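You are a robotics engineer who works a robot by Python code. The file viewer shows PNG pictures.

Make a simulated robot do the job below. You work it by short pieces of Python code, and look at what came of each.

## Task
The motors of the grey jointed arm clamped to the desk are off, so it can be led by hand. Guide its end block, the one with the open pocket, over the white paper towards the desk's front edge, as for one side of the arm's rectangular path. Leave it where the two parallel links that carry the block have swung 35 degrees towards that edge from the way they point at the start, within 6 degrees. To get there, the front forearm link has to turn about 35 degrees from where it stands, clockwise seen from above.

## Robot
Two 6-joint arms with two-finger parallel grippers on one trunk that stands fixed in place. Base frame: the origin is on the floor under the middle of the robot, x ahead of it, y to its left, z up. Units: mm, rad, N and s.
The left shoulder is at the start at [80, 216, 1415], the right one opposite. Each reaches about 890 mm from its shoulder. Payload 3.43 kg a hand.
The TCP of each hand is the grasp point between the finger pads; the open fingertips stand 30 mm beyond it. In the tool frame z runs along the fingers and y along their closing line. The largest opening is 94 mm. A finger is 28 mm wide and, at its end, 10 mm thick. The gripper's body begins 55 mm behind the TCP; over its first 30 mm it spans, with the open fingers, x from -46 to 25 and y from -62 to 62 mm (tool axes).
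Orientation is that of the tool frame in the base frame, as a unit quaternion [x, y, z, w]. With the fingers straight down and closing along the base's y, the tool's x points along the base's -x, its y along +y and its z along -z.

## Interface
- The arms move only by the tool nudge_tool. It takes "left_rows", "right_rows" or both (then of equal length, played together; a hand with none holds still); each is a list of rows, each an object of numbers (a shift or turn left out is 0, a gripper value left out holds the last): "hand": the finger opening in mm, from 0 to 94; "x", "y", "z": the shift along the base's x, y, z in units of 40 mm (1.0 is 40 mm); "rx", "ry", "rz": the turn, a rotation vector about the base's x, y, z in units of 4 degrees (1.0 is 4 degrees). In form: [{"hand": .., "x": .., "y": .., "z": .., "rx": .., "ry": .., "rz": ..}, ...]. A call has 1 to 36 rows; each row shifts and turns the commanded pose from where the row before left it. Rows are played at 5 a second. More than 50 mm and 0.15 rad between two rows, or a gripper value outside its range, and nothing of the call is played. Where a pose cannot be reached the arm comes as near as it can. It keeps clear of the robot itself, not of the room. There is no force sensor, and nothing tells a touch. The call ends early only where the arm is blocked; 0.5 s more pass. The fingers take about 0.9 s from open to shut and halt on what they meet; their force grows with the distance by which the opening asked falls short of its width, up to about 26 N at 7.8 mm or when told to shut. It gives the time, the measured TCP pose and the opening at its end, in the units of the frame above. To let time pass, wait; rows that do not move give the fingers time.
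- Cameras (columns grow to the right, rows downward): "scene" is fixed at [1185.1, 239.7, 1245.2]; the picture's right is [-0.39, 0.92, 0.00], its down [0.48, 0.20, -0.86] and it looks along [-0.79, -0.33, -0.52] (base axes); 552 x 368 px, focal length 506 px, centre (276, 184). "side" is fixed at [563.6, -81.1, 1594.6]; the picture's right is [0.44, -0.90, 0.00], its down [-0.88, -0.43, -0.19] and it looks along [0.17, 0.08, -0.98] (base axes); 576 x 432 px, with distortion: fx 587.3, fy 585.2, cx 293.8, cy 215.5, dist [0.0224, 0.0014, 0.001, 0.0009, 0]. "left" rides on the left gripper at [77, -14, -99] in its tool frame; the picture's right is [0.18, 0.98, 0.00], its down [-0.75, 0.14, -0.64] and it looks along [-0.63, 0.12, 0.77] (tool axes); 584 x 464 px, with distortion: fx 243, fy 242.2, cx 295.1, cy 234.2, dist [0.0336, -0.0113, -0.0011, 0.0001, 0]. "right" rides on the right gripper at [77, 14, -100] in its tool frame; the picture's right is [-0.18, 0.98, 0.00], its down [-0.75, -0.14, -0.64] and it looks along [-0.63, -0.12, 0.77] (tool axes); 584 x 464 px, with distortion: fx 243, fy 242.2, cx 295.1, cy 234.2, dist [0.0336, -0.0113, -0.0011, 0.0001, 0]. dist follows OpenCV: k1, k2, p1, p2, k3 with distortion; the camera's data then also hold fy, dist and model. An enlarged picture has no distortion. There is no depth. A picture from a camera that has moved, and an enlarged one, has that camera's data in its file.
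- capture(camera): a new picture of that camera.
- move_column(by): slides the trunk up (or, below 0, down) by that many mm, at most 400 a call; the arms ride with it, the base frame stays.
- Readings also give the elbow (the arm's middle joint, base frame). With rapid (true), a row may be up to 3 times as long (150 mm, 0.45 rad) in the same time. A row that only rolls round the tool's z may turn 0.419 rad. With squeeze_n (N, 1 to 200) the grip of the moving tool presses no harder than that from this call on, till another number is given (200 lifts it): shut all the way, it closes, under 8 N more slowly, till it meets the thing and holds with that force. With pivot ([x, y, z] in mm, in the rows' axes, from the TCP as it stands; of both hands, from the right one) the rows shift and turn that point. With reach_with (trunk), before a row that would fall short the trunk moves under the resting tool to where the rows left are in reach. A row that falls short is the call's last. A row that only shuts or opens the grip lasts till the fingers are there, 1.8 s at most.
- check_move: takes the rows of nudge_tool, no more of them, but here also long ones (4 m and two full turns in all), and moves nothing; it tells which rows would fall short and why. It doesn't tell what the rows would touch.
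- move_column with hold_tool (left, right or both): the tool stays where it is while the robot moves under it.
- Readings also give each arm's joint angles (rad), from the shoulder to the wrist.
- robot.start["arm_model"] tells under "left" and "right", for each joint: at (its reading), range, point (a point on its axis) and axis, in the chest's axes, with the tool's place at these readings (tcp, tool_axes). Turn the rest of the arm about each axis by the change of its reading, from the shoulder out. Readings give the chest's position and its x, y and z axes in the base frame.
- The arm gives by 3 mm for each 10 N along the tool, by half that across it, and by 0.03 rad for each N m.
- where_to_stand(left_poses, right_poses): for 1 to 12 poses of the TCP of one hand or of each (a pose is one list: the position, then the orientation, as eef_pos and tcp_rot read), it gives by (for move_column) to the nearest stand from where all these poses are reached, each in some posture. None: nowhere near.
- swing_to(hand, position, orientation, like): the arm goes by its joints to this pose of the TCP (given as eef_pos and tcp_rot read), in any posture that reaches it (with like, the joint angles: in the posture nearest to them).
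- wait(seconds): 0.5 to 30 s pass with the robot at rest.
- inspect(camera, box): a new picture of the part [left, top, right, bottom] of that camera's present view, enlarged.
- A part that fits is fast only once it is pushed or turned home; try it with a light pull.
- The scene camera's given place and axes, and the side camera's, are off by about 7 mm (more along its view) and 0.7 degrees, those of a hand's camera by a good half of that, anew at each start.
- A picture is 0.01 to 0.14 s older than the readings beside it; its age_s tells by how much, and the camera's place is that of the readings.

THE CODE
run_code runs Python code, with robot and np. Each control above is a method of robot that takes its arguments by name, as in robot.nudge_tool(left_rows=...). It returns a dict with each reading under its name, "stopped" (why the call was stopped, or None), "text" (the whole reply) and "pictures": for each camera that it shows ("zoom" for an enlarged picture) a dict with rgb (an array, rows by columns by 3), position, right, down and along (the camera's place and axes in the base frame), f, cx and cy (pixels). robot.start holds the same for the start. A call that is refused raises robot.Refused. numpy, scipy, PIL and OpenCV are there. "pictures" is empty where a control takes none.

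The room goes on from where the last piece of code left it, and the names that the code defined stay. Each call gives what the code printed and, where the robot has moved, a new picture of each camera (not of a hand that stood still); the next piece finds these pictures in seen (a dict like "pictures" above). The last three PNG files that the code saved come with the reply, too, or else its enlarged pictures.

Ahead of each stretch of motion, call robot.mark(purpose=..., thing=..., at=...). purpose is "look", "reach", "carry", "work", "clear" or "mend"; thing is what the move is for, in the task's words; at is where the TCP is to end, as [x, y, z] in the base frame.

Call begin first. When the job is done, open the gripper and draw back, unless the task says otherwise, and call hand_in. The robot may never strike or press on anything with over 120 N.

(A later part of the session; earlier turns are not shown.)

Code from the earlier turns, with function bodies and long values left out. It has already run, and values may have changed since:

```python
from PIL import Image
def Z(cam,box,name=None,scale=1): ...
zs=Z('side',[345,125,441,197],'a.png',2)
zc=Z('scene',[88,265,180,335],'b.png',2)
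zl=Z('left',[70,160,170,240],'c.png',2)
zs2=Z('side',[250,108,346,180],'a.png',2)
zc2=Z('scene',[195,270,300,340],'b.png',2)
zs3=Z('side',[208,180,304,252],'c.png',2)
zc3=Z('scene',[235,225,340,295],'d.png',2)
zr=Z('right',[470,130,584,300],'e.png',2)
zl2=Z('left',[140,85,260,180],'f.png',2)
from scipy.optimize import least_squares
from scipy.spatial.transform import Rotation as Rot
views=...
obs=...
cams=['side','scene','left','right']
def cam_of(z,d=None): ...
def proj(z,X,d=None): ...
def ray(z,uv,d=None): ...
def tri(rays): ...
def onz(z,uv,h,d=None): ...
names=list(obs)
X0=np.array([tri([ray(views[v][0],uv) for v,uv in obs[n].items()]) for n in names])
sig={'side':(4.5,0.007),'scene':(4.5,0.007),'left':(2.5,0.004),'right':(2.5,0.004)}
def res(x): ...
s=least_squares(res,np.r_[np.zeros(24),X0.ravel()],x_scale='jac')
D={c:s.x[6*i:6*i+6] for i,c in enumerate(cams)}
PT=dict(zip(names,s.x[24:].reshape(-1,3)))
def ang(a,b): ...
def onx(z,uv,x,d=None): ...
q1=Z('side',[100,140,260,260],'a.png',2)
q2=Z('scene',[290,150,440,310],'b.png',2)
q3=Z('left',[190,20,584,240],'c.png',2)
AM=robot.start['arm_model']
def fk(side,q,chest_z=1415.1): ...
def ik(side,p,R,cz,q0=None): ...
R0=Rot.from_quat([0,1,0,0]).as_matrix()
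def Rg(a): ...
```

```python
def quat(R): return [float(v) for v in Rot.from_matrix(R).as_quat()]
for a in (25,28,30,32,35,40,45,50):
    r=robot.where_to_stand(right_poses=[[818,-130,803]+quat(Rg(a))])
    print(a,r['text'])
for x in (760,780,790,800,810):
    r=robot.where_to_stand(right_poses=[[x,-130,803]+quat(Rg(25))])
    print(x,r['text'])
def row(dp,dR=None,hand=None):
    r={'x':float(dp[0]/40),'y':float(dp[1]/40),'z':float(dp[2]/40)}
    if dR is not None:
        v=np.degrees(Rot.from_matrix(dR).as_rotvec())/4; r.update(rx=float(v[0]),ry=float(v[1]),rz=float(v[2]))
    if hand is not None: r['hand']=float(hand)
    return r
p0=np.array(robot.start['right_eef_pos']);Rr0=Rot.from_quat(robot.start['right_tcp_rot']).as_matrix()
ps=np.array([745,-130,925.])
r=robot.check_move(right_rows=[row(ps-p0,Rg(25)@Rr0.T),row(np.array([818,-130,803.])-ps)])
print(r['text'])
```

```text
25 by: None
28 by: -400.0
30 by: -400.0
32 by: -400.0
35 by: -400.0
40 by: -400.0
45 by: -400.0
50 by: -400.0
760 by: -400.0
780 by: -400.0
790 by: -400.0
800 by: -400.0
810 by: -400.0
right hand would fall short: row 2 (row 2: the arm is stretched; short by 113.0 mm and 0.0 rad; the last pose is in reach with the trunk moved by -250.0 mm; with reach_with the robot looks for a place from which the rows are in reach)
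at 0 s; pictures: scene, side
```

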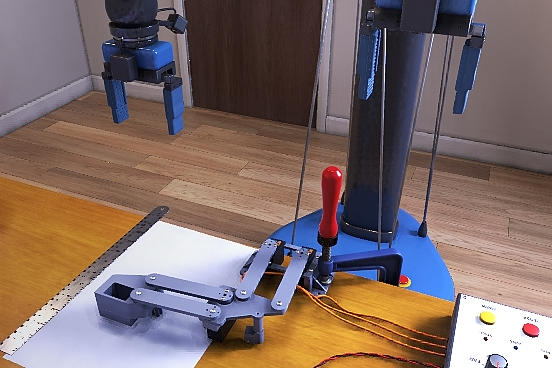

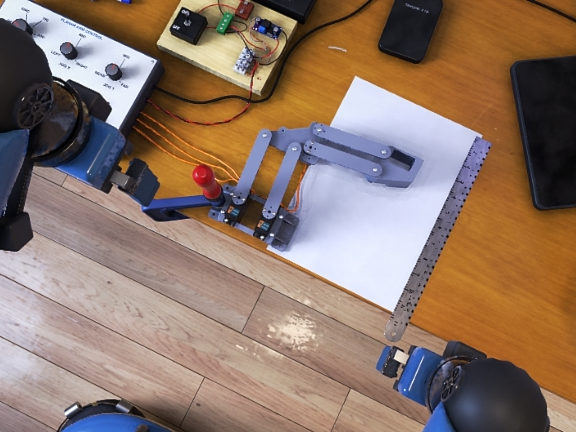

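```python
A=22
def ease(n):
    t=np.arange(1,n+1)/n; return (1-np.cos(np.pi*t))/2
def rows_line(p0,R0_,p1,R1,n,h0=None,h1=None):
    rv=Rot.from_matrix(R1@R0_.T).as_rotvec(); out=[]; sp=0
    for s in ease(n):
        out.append(row((p1-p0)*(s-sp),Rot.from_rotvec(rv*(s-sp)).as_matrix(),None if h1 is None else h0+(h1-h0)*s)); sp=s
    return out
ps=np.array([750,-134,920.]); pg=np.array([817,-134,806.5])
DZ=340
print('stage',ik('right',ps,Rg(A),1415),ik('right',ps,Rg(A),1415-DZ))
print('grasp',ik('right',pg,Rg(A),1415-DZ))
pl0=np.array(robot.start['left_eef_pos']);Rl0=Rot.from_quat(robot.start['left_tcp_rot']).as_matrix()
pl1=np.array([535,180,1025.]);Rl1=Rot.from_euler('y',-16,degrees=True).as_matrix()@Rl0
q,e=ik('left',pl1,Rl1,1415);print('left',q,e,fk('left',q,1415-DZ)[2])
RR=rows_line(p0,Rr0,ps,Rg(A),18,94,72)
LR=rows_line(pl0,Rl0,pl1,Rl1,18)
print(robot.check_move(right_rows=RR,left_rows=LR)['text'])
```

```text
stage (array([-0.14,  0.82,  0.  ,  0.59, -0.06, -1.03, -1.41]), np.float64(1.3146991692192757e-11)) (array([-0.14,  1.06, -0.  ,  1.22, -0.05, -1.9 , -1.46]), np.float64(1.267175985547768e-13))
grasp (array([-0.12,  1.16,  0.  ,  0.62, -0.05, -1.4 , -1.45]), np.float64(1.7246454553314276e-13))
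left [-0.09  0.23 -0.    1.95 -0.03 -1.9   0.08] 3.530348275883406e-13 [array([  79.6,  215.7, 1177.1]), array([  79.6,  215.7, 1075.2]), array([104.35, 213.37, 969.38]), array([197.94, 204.93, 730.82]), array([302.1 , 195.56, 758.63]), array([478.5 , 179.55, 882.06]), array([497.86, 179.7 , 814.79])]
every row is in reach
at 0 s; pictures: scene, side
```

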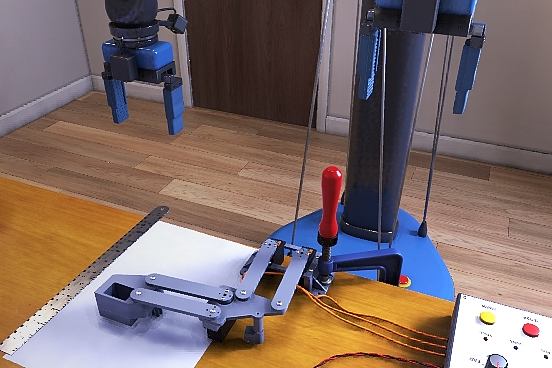

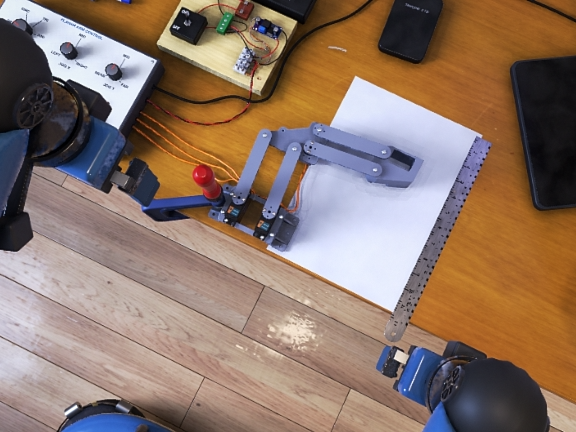

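```python
robot.mark(purpose='reach',thing='end block',at=[float(v) for v in ps])
r=robot.nudge_tool(right_rows=RR,left_rows=LR)
print(r['text'],r['stopped'])
```

```text
time: 4.3
left_eef_pos: [534.7, 180.2, 1024.7]
left_tcp_rot: [0.0, 0.99, -0.001, 0.139]
left_width: 93.9
left_joint angles: [-0.091, 0.229, 0.0, 1.955, -0.024, -1.906, 0.079]
left_elbow: [198.3, 205.6, 1073.4]
right_eef_pos: [750.2, -134.9, 920.2]
right_tcp_rot: [0.695, -0.693, 0.137, -0.133]
right_width: 72.1
right_joint angles: [-0.136, 0.824, 0.0, 0.592, -0.063, -1.037, -1.417]
right_elbow: [371.4, -174.1, 1194.6]
left joints allow a turn about the tool's z of: [2.967, -2.793]
right joints allow a turn about the tool's z of: [4.363, -1.571]
trunk travel left (down, up): [-747.0, 93.0]
chest position: [-0.2, 0.3, 1415.1]
chest axes: [[1.0, 0.0, -0.0002], [0.0, 1.0, 0.0001], [0.0002, -0.0001, 1.0]] None
at 4 s; pictures: scene, right, left, side
```

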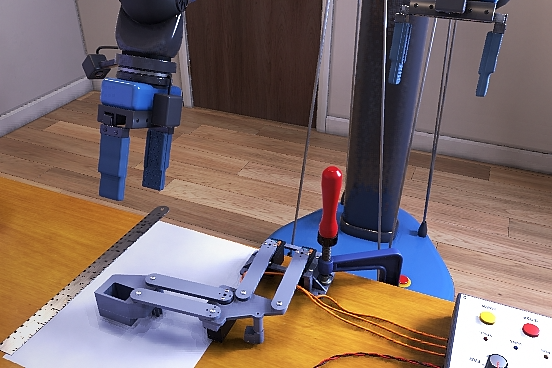

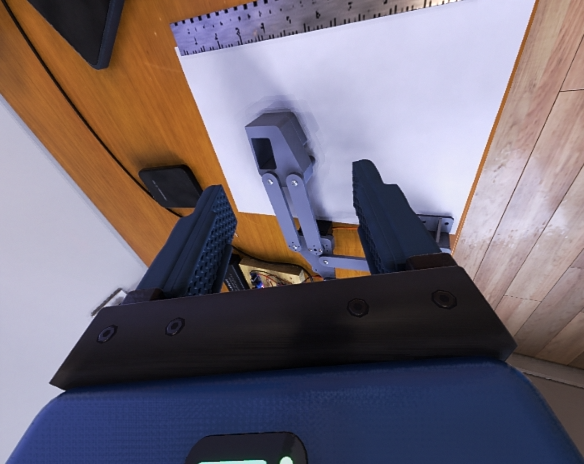

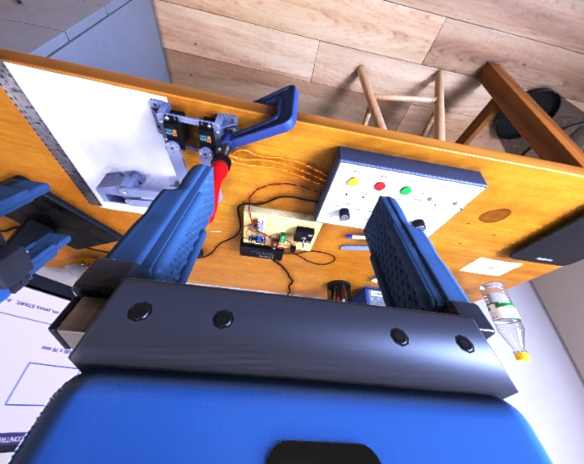

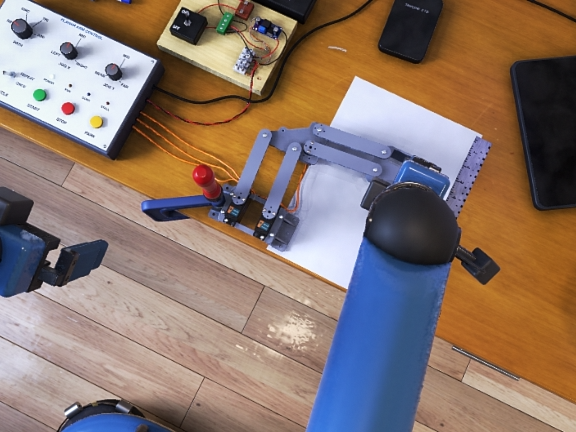

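```python
st1=r
zr2=Z('right',[225,100,345,200],'a.png',2)
zr3=Z('right',[260,190,380,290],'b.png',2)
zc4=Z('scene',[70,110,220,210],'c.png',2)
```

```text
at 4 s; pictures: a.png, b.png, c.png
```

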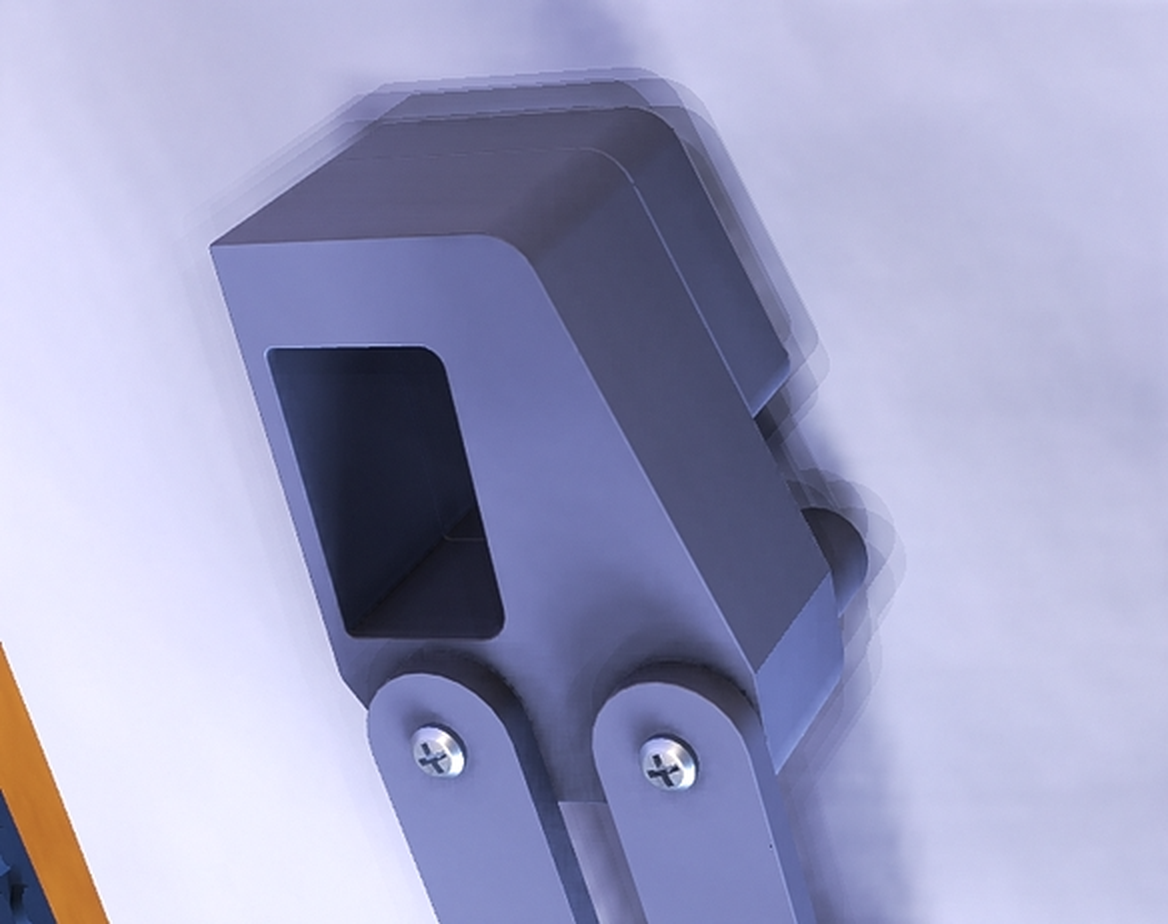

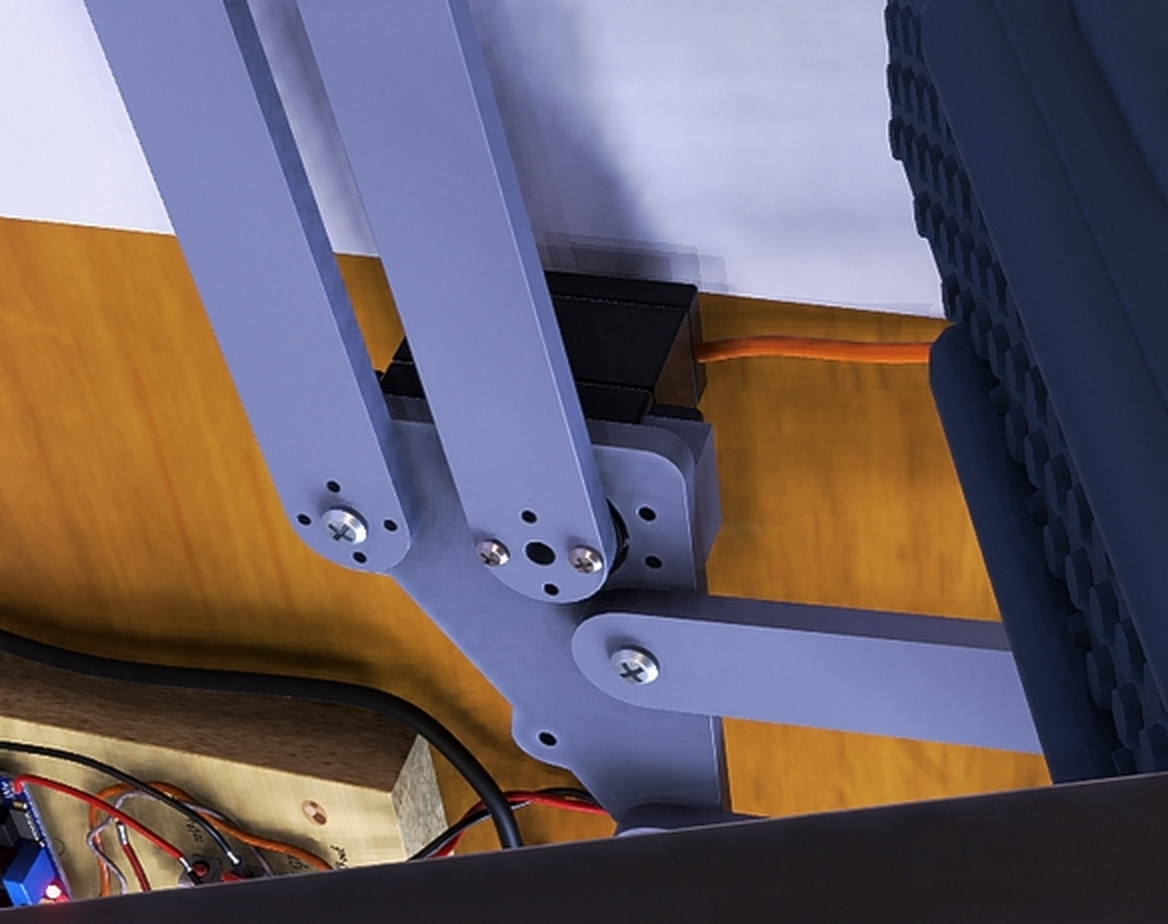

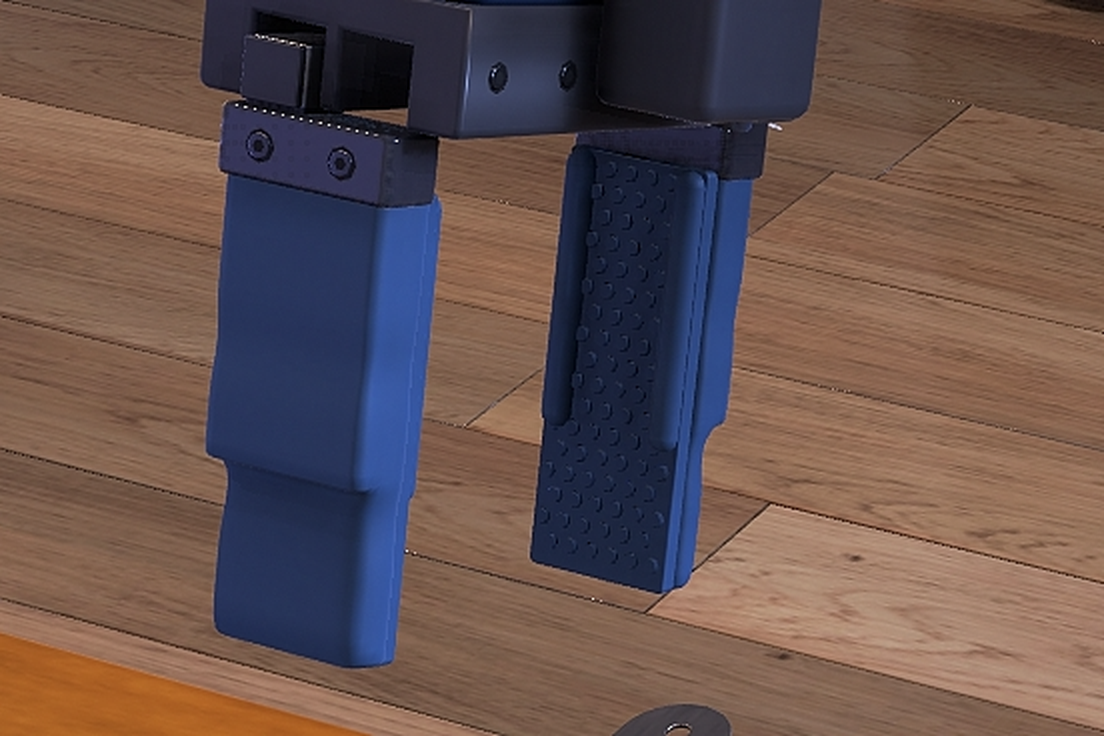

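```python
zt=Z('left',[0,270,150,464])
Image.fromarray(zt['rgb']).rotate(180).resize((1168,924)).save('d.png')
zr4=Z('right',[170,130,410,290],'e.png',2)
zl3=Z('left',[80,80,250,215],'f.png',2)
```

```text
at 4 s; pictures: d.png, e.png, f.png
```

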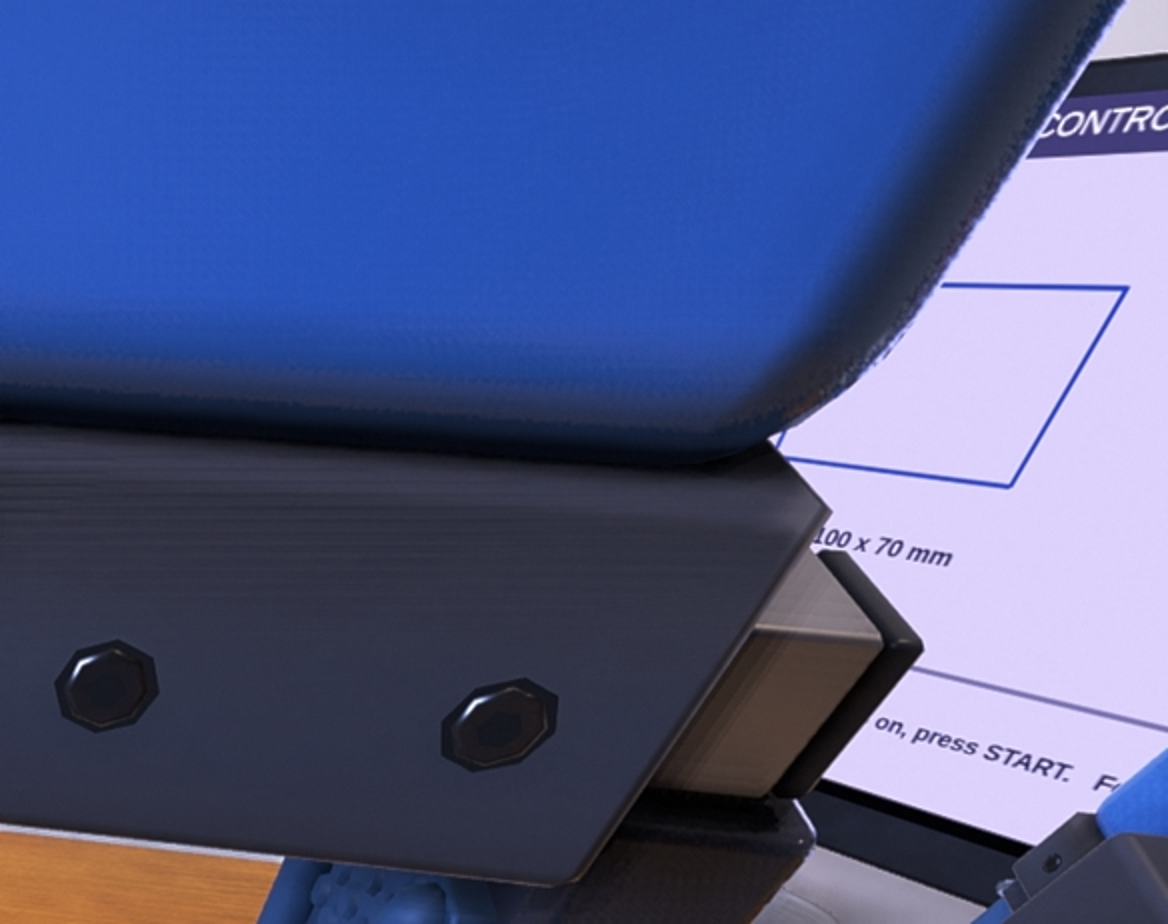

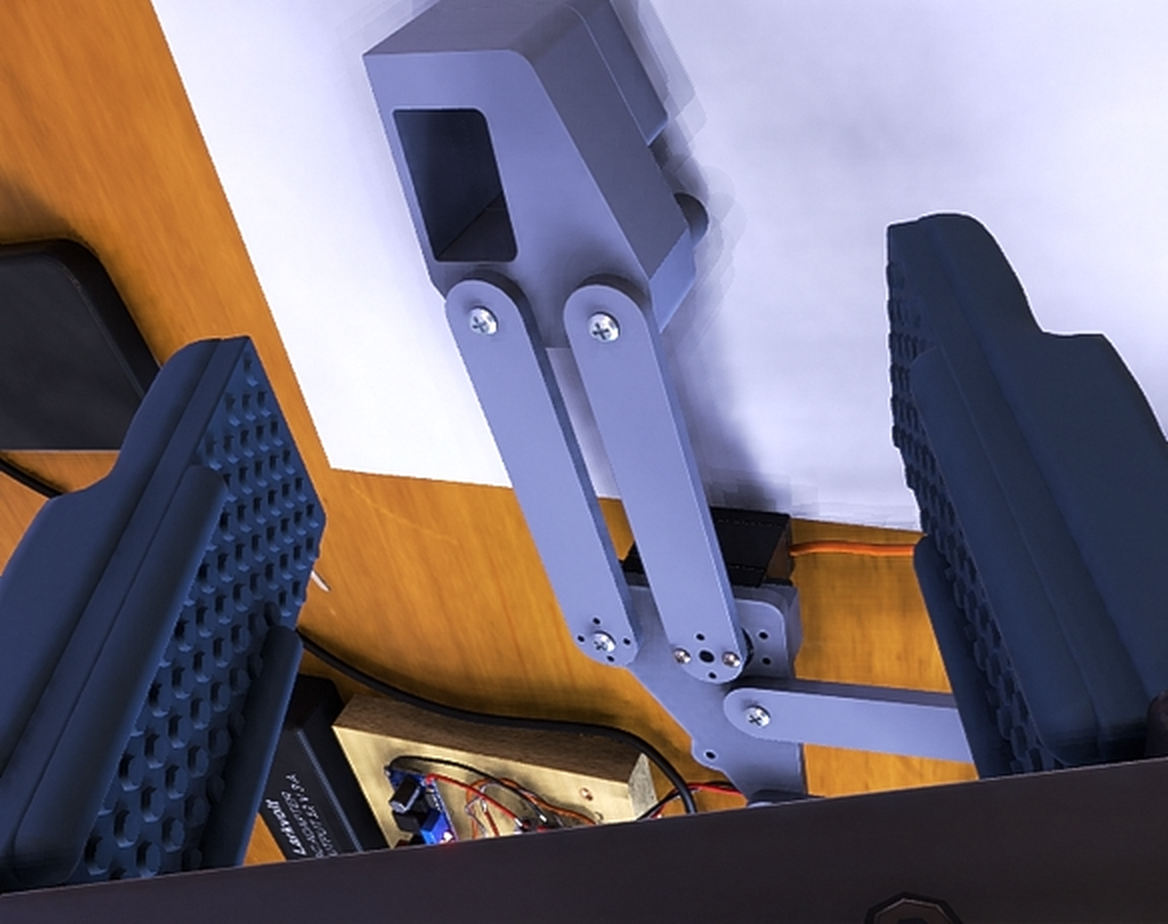

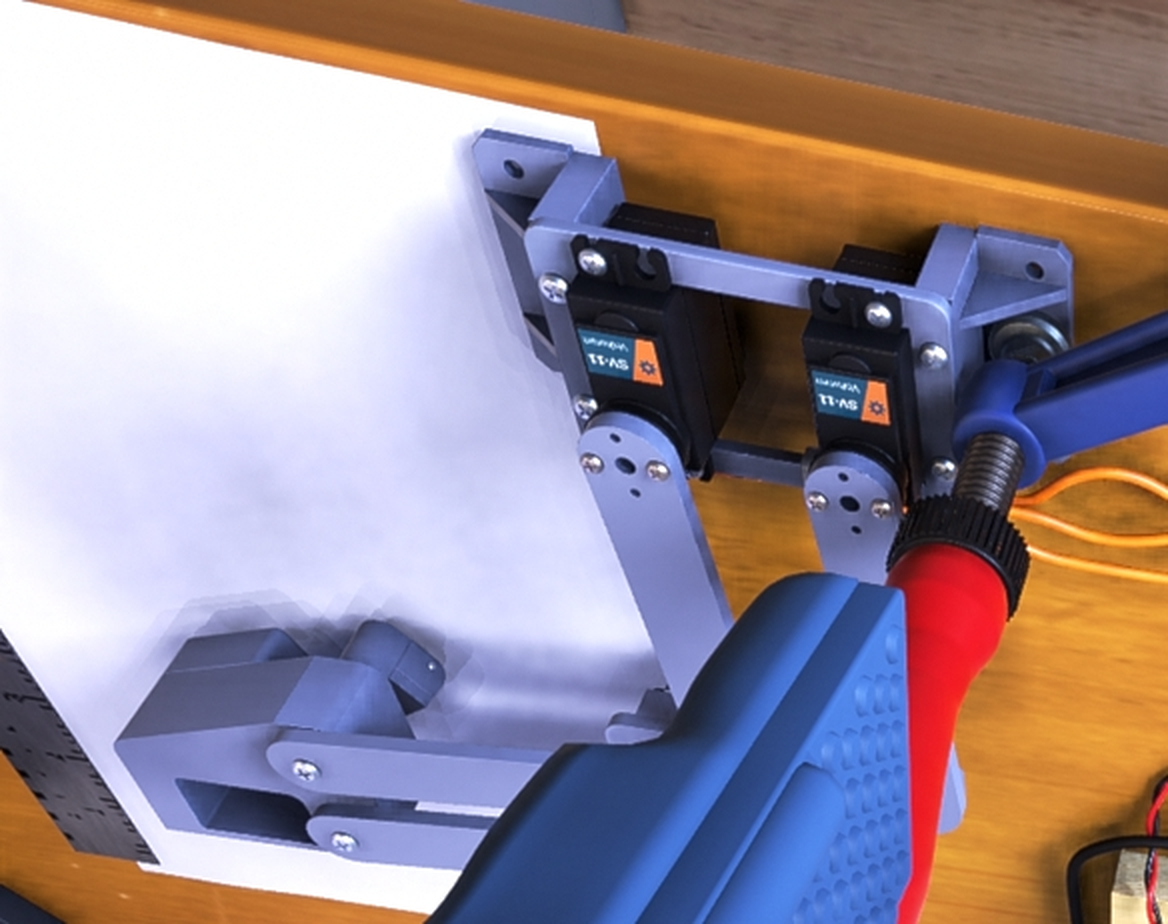

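```python
def cam_of(z,d=None):
    R=np.array([z['right'],z['down'],z['along']]).T
    p=np.array(z['position'],float)
    if d is not None:
        p=p+R@d[:3]; R=R@Rot.from_rotvec(d[3:]).as_matrix()
    return p,R
views.update(zr2=(zr2,'right'),zr3=(zr3,'right'),zr4=(zr4,'right'),zc4=(zc4,'scene'),zl3=(zl3,'left'))
add={'zr2':{'B1':(663,769),'B2':(433,758),'C1':(210,246),'C4':(756,674),'C2':(340,675)},
     'zr3':{'F1':(540,553),'F2':(341,531),'E1':(632,671),'H':(547,739)},
     'zl3':{'S1':(625,465),'S2':(849,503),'P':(594,121),'B1':(303,772),'B2':(340,844),'a':(552,288),'b':(591,261),'c':(878,315),'d':(933,356),'e':(513,169)}}
for v,o in add.items():
    for n,uv in o.items(): obs[n][v]=uv
Pt=np.array(st1['right_eef_pos']);Rt=Rot.from_quat(st1['right_tcp_rot']).as_matrix()
tips=[('zc4',(531,560),1,1),('zc4',(664,593),-1,1),('zr4',(888,226),1,1),('zr4',(247,336),1,-1),('zr4',(325,520),-1,-1)]
def res(x):
    D={c:x[6*i:6*i+6] for i,c in enumerate(cams)}; g=x[24:27]; X=x[27:].reshape(-1,3); r=[]
    for n,P in zip(names,X):
        for v,uv in obs[n].items():
            r+=list((proj(views[v][0],P,D[views[v][1]])-uv)/3.0)
    for v,uv,sx,sy in tips:
        r+=list((proj(views[v][0],Pt+Rt@np.array([sx*g[0],sy*g[1],g[2]]),D[views[v][1]])-uv)/4.0)
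    r+=[(g[0]-13)/2,(g[1]-36.5)/1.5,(g[2]-30)/1]
    for c in cams: r+=list(D[c][:3]/sig[c][0])+list(D[c][3:]/sig[c][1])
    return np.array(r)
s=least_squares(res,np.r_[np.zeros(24),13,36,30,X0.ravel()],x_scale='jac')
D={c:s.x[6*i:6*i+6] for i,c in enumerate(cams)}; PT=dict(zip(names,s.x[27:].reshape(-1,3)))
print(s.cost,np.abs(s.fun).max(),s.x[24:27])
for c in cams: print(c,D[c][:3],np.degrees(D[c][3:]))
for n in names: print(n,PT[n])
for a,b in [('S1','E1'),('S2','E2'),('F1','B1'),('F2','B2'),('S1','S2'),('F1','F2'),('B1','B2'),('C2','C1')]: print(a,b,ang(PT[a],PT[b]))
```

```text
17.68963931232447 2.754689473082406 [13.95 37.41 29.08]
side [-1.87  1.64 -1.97] [-0.09  0.15  0.08]
scene [-4.11  6.73 12.4 ] [-0.45  0.14 -0.07]
left [ 2.26 -0.76  0.85] [ 0.18  0.02 -0.05]
right [2.29 1.84 3.83] [-0.04  0.04 -0.12]
S1 [685.37  15.54 803.34]
S2 [685.02  62.02 803.07]
E1 [782.19  23.36 804.4 ]
E2 [781.97  69.94 804.42]
F1 [793.84   4.42 802.69]
F2 [822.81   3.87 804.38]
B1 [803.63 -90.97 804.87]
B2 [832.59 -91.5  804.93]
C1 [ 847.53 -146.56  797.29]
C2 [847.24 -97.22 797.17]
P [642.71   1.49 750.03]
H [800.75  50.95 797.01]
a [661.13  -0.1  782.07]
b [651.59  10.48 784.48]
c [651.21  66.95 784.63]
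d [660.3   76.87 782.25]
e [654.39 -16.12 753.9 ]
C4 [794.5  -98.4  796.87]
S1 E1 (np.float64(4.61511576262967), np.float64(97.13115708998178))
S2 E2 (np.float64(4.669252801222811), np.float64(97.27156854280632))
F1 B1 (np.float64(-84.13769672733571), np.float64(95.88763749059636))
F2 B2 (np.float64(-84.1463117352862), np.float64(95.87311082239599))
S1 S2 (np.float64(90.42977486221608), np.float64(46.48170860071779))
F1 F2 (np.float64(-1.076145565371681), np.float64(28.975770561517464))
B1 B2 (np.float64(-1.051058779223362), np.float64(28.959708408016553))
C2 C1 (np.float64(-89.66350212253825), np.float64(49.34130888922096))
at 4 s; pictures: none, as the robot has not moved
```

```python
robot.mark(purpose='reach',thing='end block',at=[750,-134,920])
r=robot.move_column(by=-340,hold_tool='right')
print(r['text'],r['stopped'])
```

```text
time: 9.9
left_eef_pos: [535.2, 177.5, 685.9]
left_tcp_rot: [0.0, 0.99, -0.001, 0.139]
left_width: 93.9
left_joint angles: [-0.093, 0.229, 0.0, 1.957, -0.026, -1.906, 0.08]
left_elbow: [201.2, 206.4, 732.7]
right_eef_pos: [750.1, -135.1, 921.1]
right_tcp_rot: [0.695, -0.693, 0.137, -0.133]
right_width: 72.1
right_joint angles: [-0.136, 1.061, 0.0, 1.225, -0.058, -1.904, -1.468]
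right_elbow: [412.2, -169.2, 929.5]
trunk travel left (down, up): [-407.0, 433.0]
chest position: [0.5, 0.7, 1073.3]
chest axes: [[1.0, 0.0, -0.0005], [0.0, 1.0, 0.0], [0.0005, 0.0, 1.0]] None
at 10 s; pictures: scene, left, side
```

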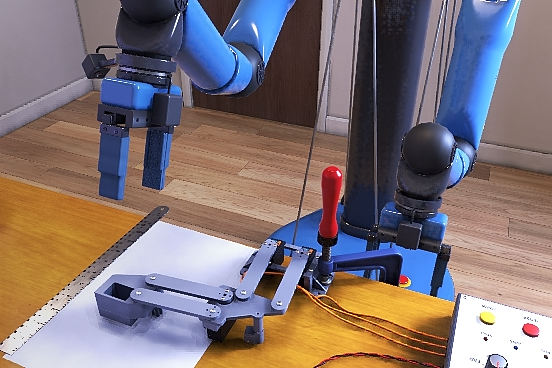

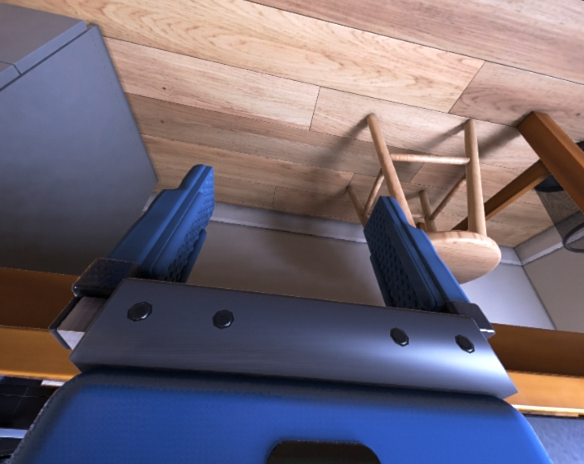

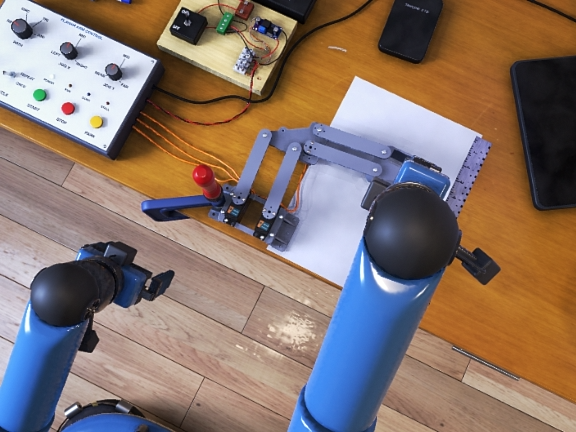

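```python
pg=np.array([815.5,-133,805.5]); zt_=Rg(A)[:,2]
pa=np.array([750.1,-134.5,920.5]); pc=pg-70*zt_
pts=[(1-s)**2*pa+2*s*(1-s)*pc+s*s*pg for s in ease(12)]
rows=[];pp=pa
for p in pts: rows.append(row(p-pp)); pp=p
c=robot.check_move(right_rows=rows);print(c['text'])
if 'every row' in c['text']:
    robot.mark(purpose='reach',thing='end block',at=[float(v) for v in pg])
    r=robot.nudge_tool(right_rows=rows); print(r['text'],r['stopped'])
    za=Z('scene',[70,230,220,345],'a.png',2)
    zb=Z('right',[170,110,410,300],'b.png',2)
```

```text
every row is in reach
time: 12.7
left_eef_pos: [535.2, 177.6, 685.5]
left_tcp_rot: [0.0, 0.99, -0.001, 0.139]
left_width: 93.9
left_joint angles: [-0.093, 0.229, 0.0, 1.955, -0.026, -1.904, 0.08]
left_elbow: [201.2, 206.4, 732.7]
right_eef_pos: [817.5, -133.0, 805.1]
right_tcp_rot: [0.696, -0.693, 0.136, -0.133]
right_width: 72.1
right_joint angles: [-0.126, 1.157, 0.0, 0.63, -0.051, -1.408, -1.45]
right_elbow: [424.2, -172.3, 962.9]
right joints allow a turn about the tool's z of: [4.363, -1.571]
trunk travel left (down, up): [-407.0, 433.0]
chest position: [0.3, 0.8, 1073.4]
chest axes: [[1.0, 0.0, -0.0003], [0.0, 1.0, -0.0001], [0.0003, 0.0001, 1.0]] None
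at 13 s; pictures: scene, right, side, a.png, b.png
```

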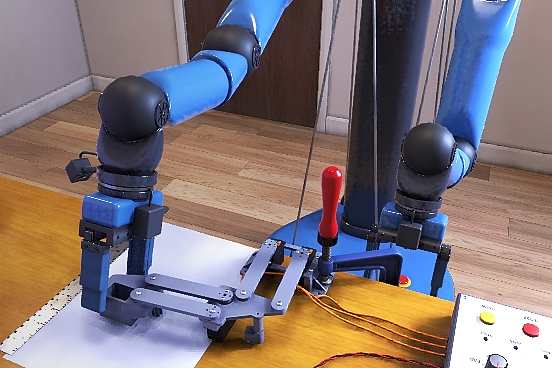

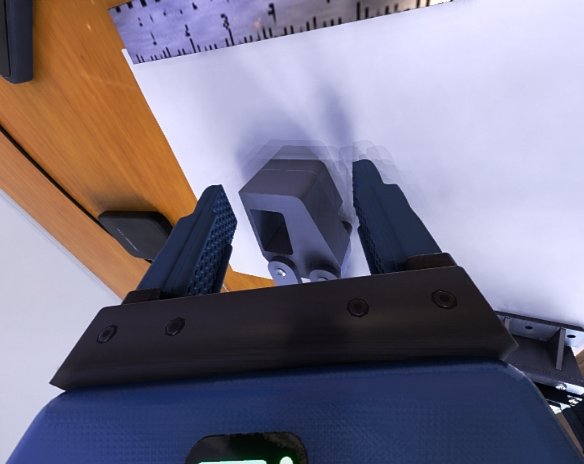

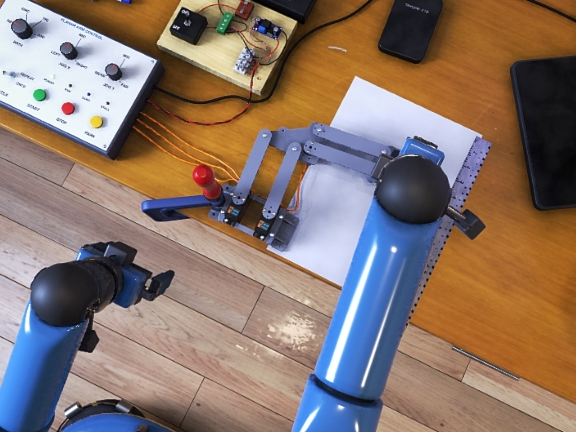

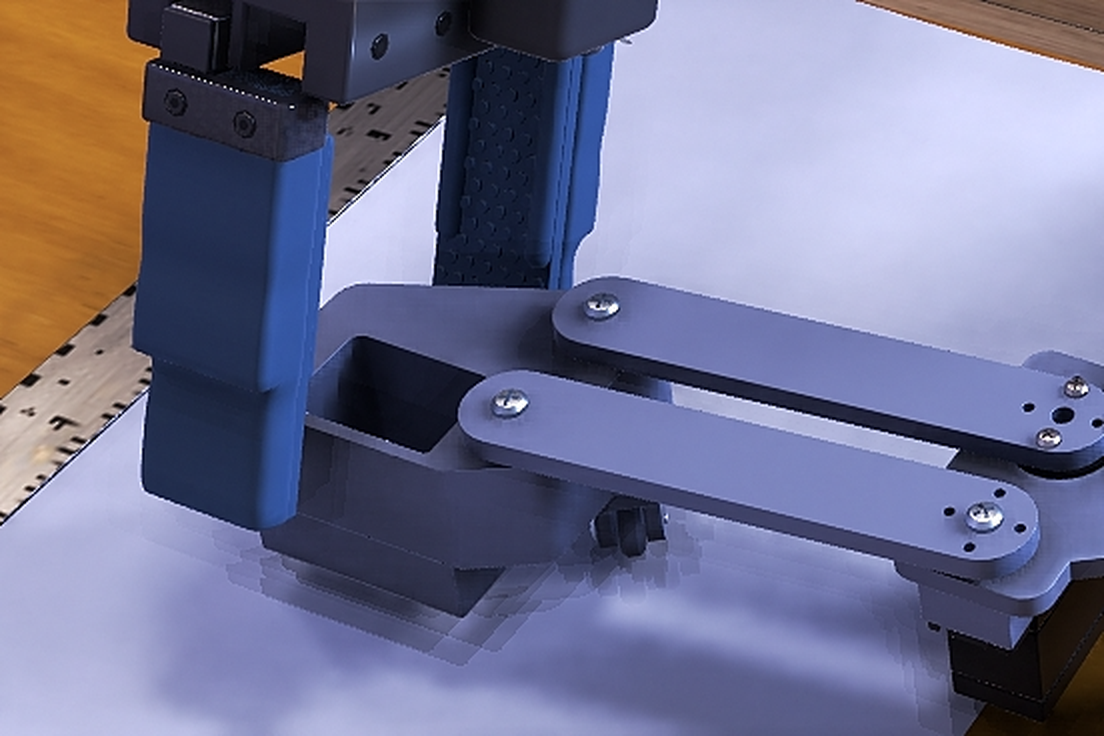

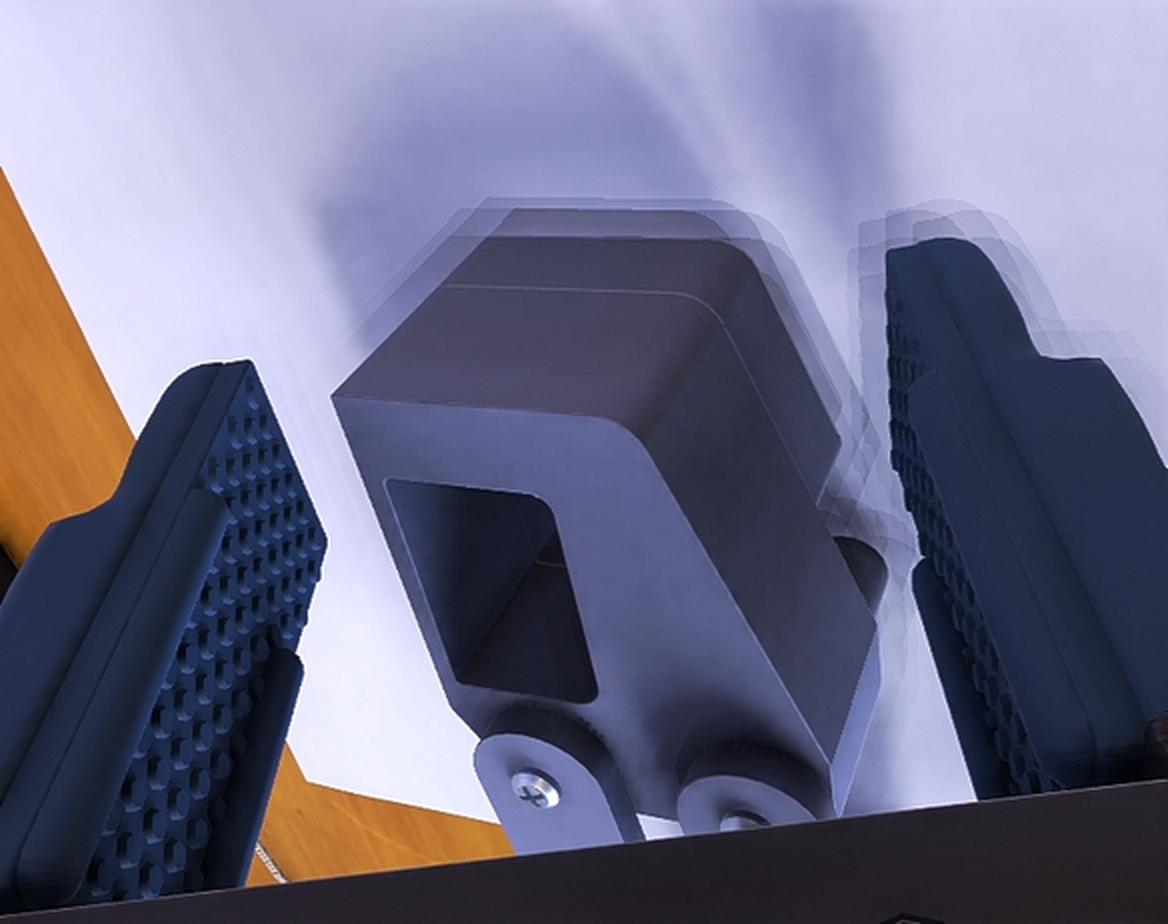

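```python
for n in ('C1','C2','B2','C4'): print(n,proj(zb,PT[n],D['right']))
robot.mark(purpose='reach',thing='end block',at=[816,-133,805])
r=robot.nudge_tool(right_rows=[row(np.array([-1.5,0,0]),hand=56),{'hand':0}],squeeze_n=12); print(r['text'],r['stopped'])
za=Z('scene',[85,240,250,350],'a.png',2)
zb=Z('right',[170,110,410,300],'b.png',2)
```

```text
C1 [326.53 376.94]
C2 [446.23 690.05]
B2 [526.18 777.57]
C4 [822.48 743.5 ]
time: 14.6
left_eef_pos: [535.2, 177.5, 685.5]
left_tcp_rot: [0.0, 0.99, -0.001, 0.139]
left_width: 93.9
left_joint angles: [-0.093, 0.229, 0.0, 1.955, -0.024, -1.904, 0.08]
left_elbow: [201.2, 206.4, 732.7]
right_eef_pos: [815.0, -132.8, 805.3]
right_tcp_rot: [0.696, -0.693, 0.134, -0.132]
right_width: 51.8
right_joint angles: [-0.126, 1.147, 0.0, 0.654, -0.051, -1.426, -1.452]
right_elbow: [423.8, -170.7, 959.7]
right joints allow a turn about the tool's z of: [4.363, -1.571]
trunk travel left (down, up): [-407.0, 433.0]
chest position: [0.3, 0.7, 1073.4]
chest axes: [[1.0, 0.0, -0.0003], [0.0, 1.0, 0.0], [0.0003, 0.0, 1.0]] None
at 15 s; pictures: scene, right, side, a.png, b.png
```

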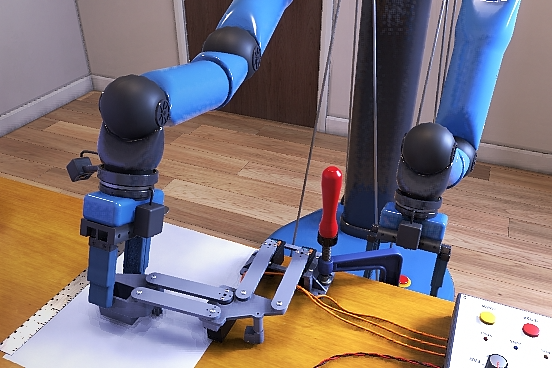

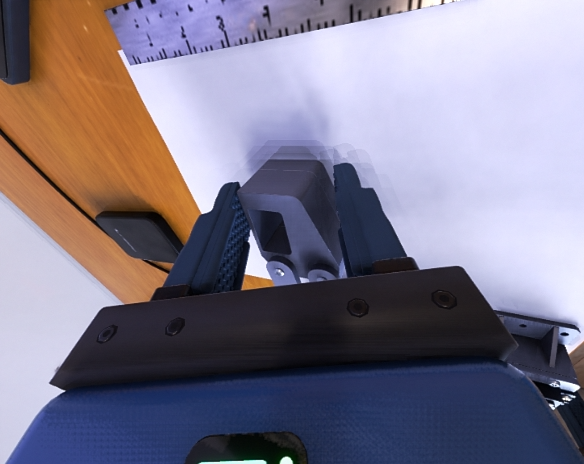

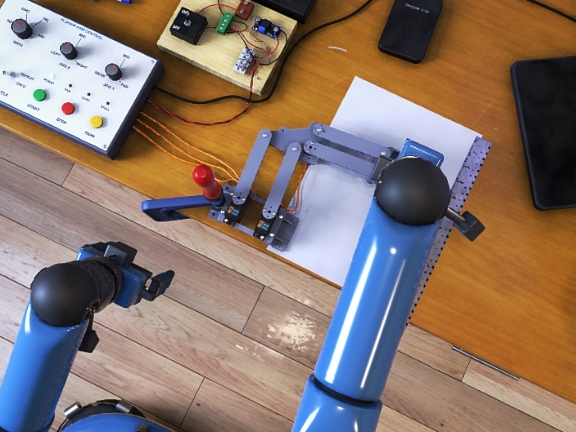

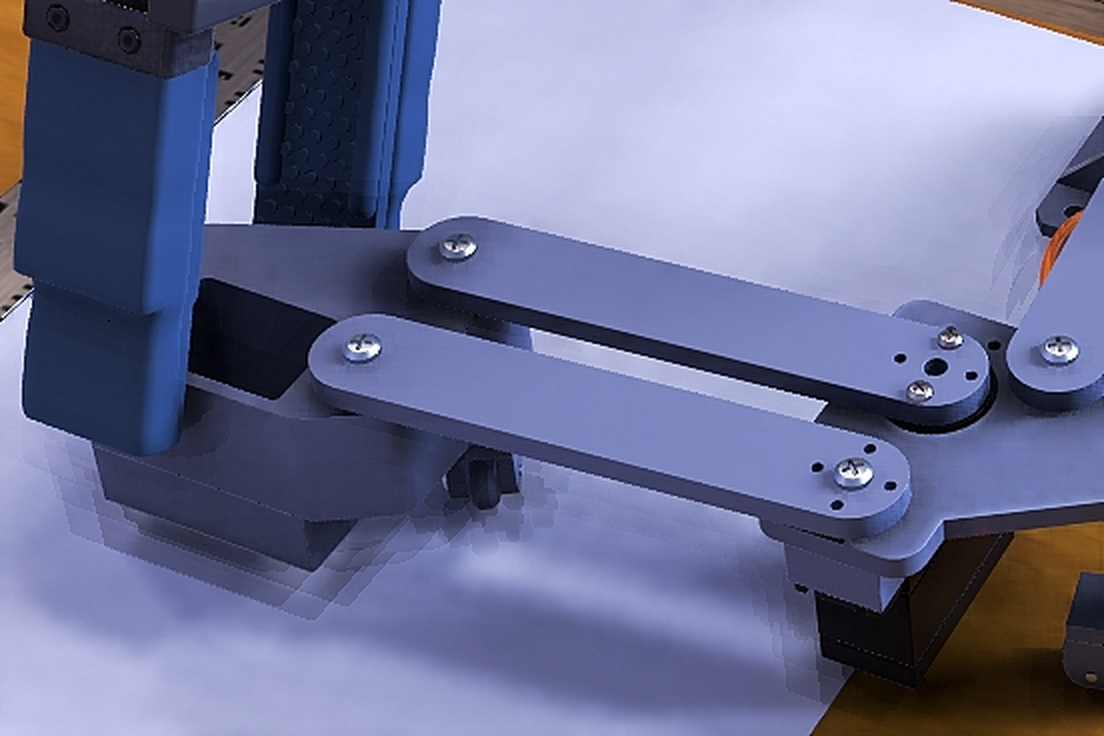

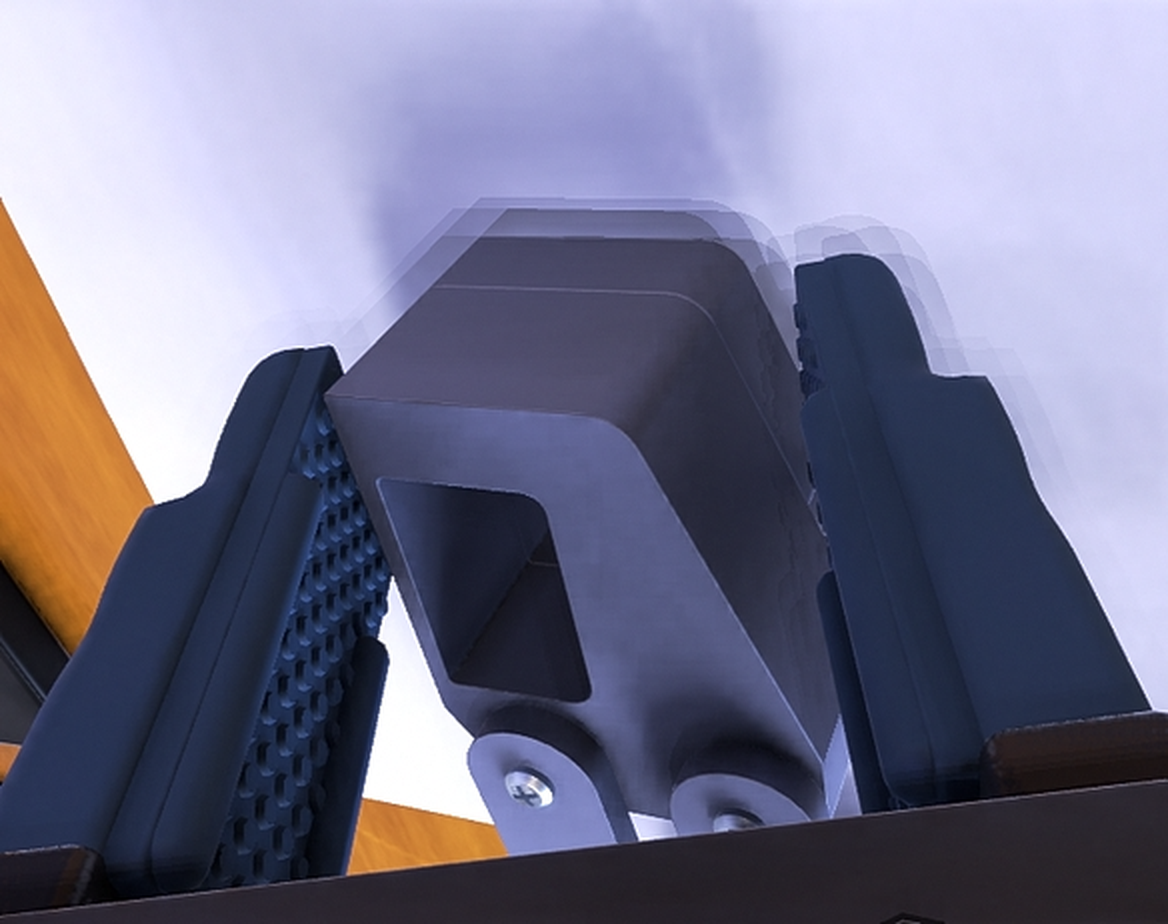

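```python
def meas(z,cam,uvs):
    Q={n:onz(z,uv,PT[n][2],D[cam]) for n,uv in uvs.items()}
    for n in Q: print(n,Q[n],Q[n]-PT[n])
    for a,b in (('F1','B1'),('F2','B2'),('S1','E1')):
        if a in Q and b in Q: print(a,b,ang(Q[a],Q[b]),'swing',ang(Q[a],Q[b])[0]-ang(PT[a],PT[b])[0])
    return Q
Q=meas(za,'scene',dict(B1=(457,242),B2=(361,343),F1=(936,367),F2=(853,468),E1=(1059,345)))
L=95.88;U=97.2;th0=np.radians(4.64);ph=np.radians(-84.14-35)
yF=Q['B1'][1]-L*np.sin(ph); th=np.arcsin(np.sin(th0)+(yF-PT['F1'][1])/U)
xB=PT['F1'][0]+U*(np.cos(th)-np.cos(th0))+L*np.cos(ph)
print(np.degrees(th),xB,xB-Q['B1'][0])
```

```text
B1 [801.75 -91.53 804.87] [-1.88 -0.56  0.  ]
B2 [830.9  -91.88 804.93] [-1.69 -0.38  0.  ]
F1 [793.89   4.53 802.69] [0.05 0.12 0.  ]
F2 [822.63   3.74 804.38] [-0.17 -0.13  0.  ]
E1 [781.86  23.14 804.4 ] [-0.33 -0.22  0.  ]
F1 B1 (np.float64(-85.32411728563912), np.float64(96.38324835603602)) swing -1.1864205583034106
F2 B2 (np.float64(-85.06232017885395), np.float64(95.97405750250465)) swing -0.9160084435677476
-2.55770440916834 747.3720113282309 -54.37608926944108
at 15 s; pictures: none, as the robot has not moved
```

```python
pn=np.array(r['right_eef_pos']); dv=np.array([-55.,0.4,0])
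rows=rows_line(pn,np.eye(3),pn+dv,np.eye(3),13)
c=robot.check_move(right_rows=rows);print(c['text'])
if 'every row' in c['text']:
    robot.mark(purpose='work',thing='end block',at=[float(v) for v in pn+dv])
    r=robot.nudge_tool(right_rows=rows); print(r['text'],r['stopped'])
    za=Z('scene',[105,225,270,335],'a.png',2)
    zb=Z('right',[170,110,410,300],'b.png',2)
    zd=Z('side',[235,105,415,240],'c.png',2)
```

```text
every row is in reach
time: 17.6
left_eef_pos: [535.1, 177.6, 685.5]
left_tcp_rot: [0.0, 0.99, -0.001, 0.139]
left_width: 93.9
left_joint angles: [-0.093, 0.229, 0.0, 1.955, -0.024, -1.904, 0.08]
left_elbow: [201.2, 206.4, 732.7]
right_eef_pos: [759.0, -134.1, 805.1]
right_tcp_rot: [0.696, -0.693, 0.133, -0.132]
right_width: 51.8
right_joint angles: [-0.134, 0.915, 0.0, 1.134, -0.051, -1.672, -1.456]
right_elbow: [392.0, -174.3, 883.5]
right joints allow a turn about the tool's z of: [4.363, -1.571]
trunk travel left (down, up): [-407.0, 433.0]
chest position: [0.3, 0.8, 1073.4]
chest axes: [[1.0, 0.0, -0.0002], [0.0, 1.0, -0.0002], [0.0002, 0.0002, 1.0]] None
at 18 s; pictures: scene, right, side, a.png, b.png, c.png
```

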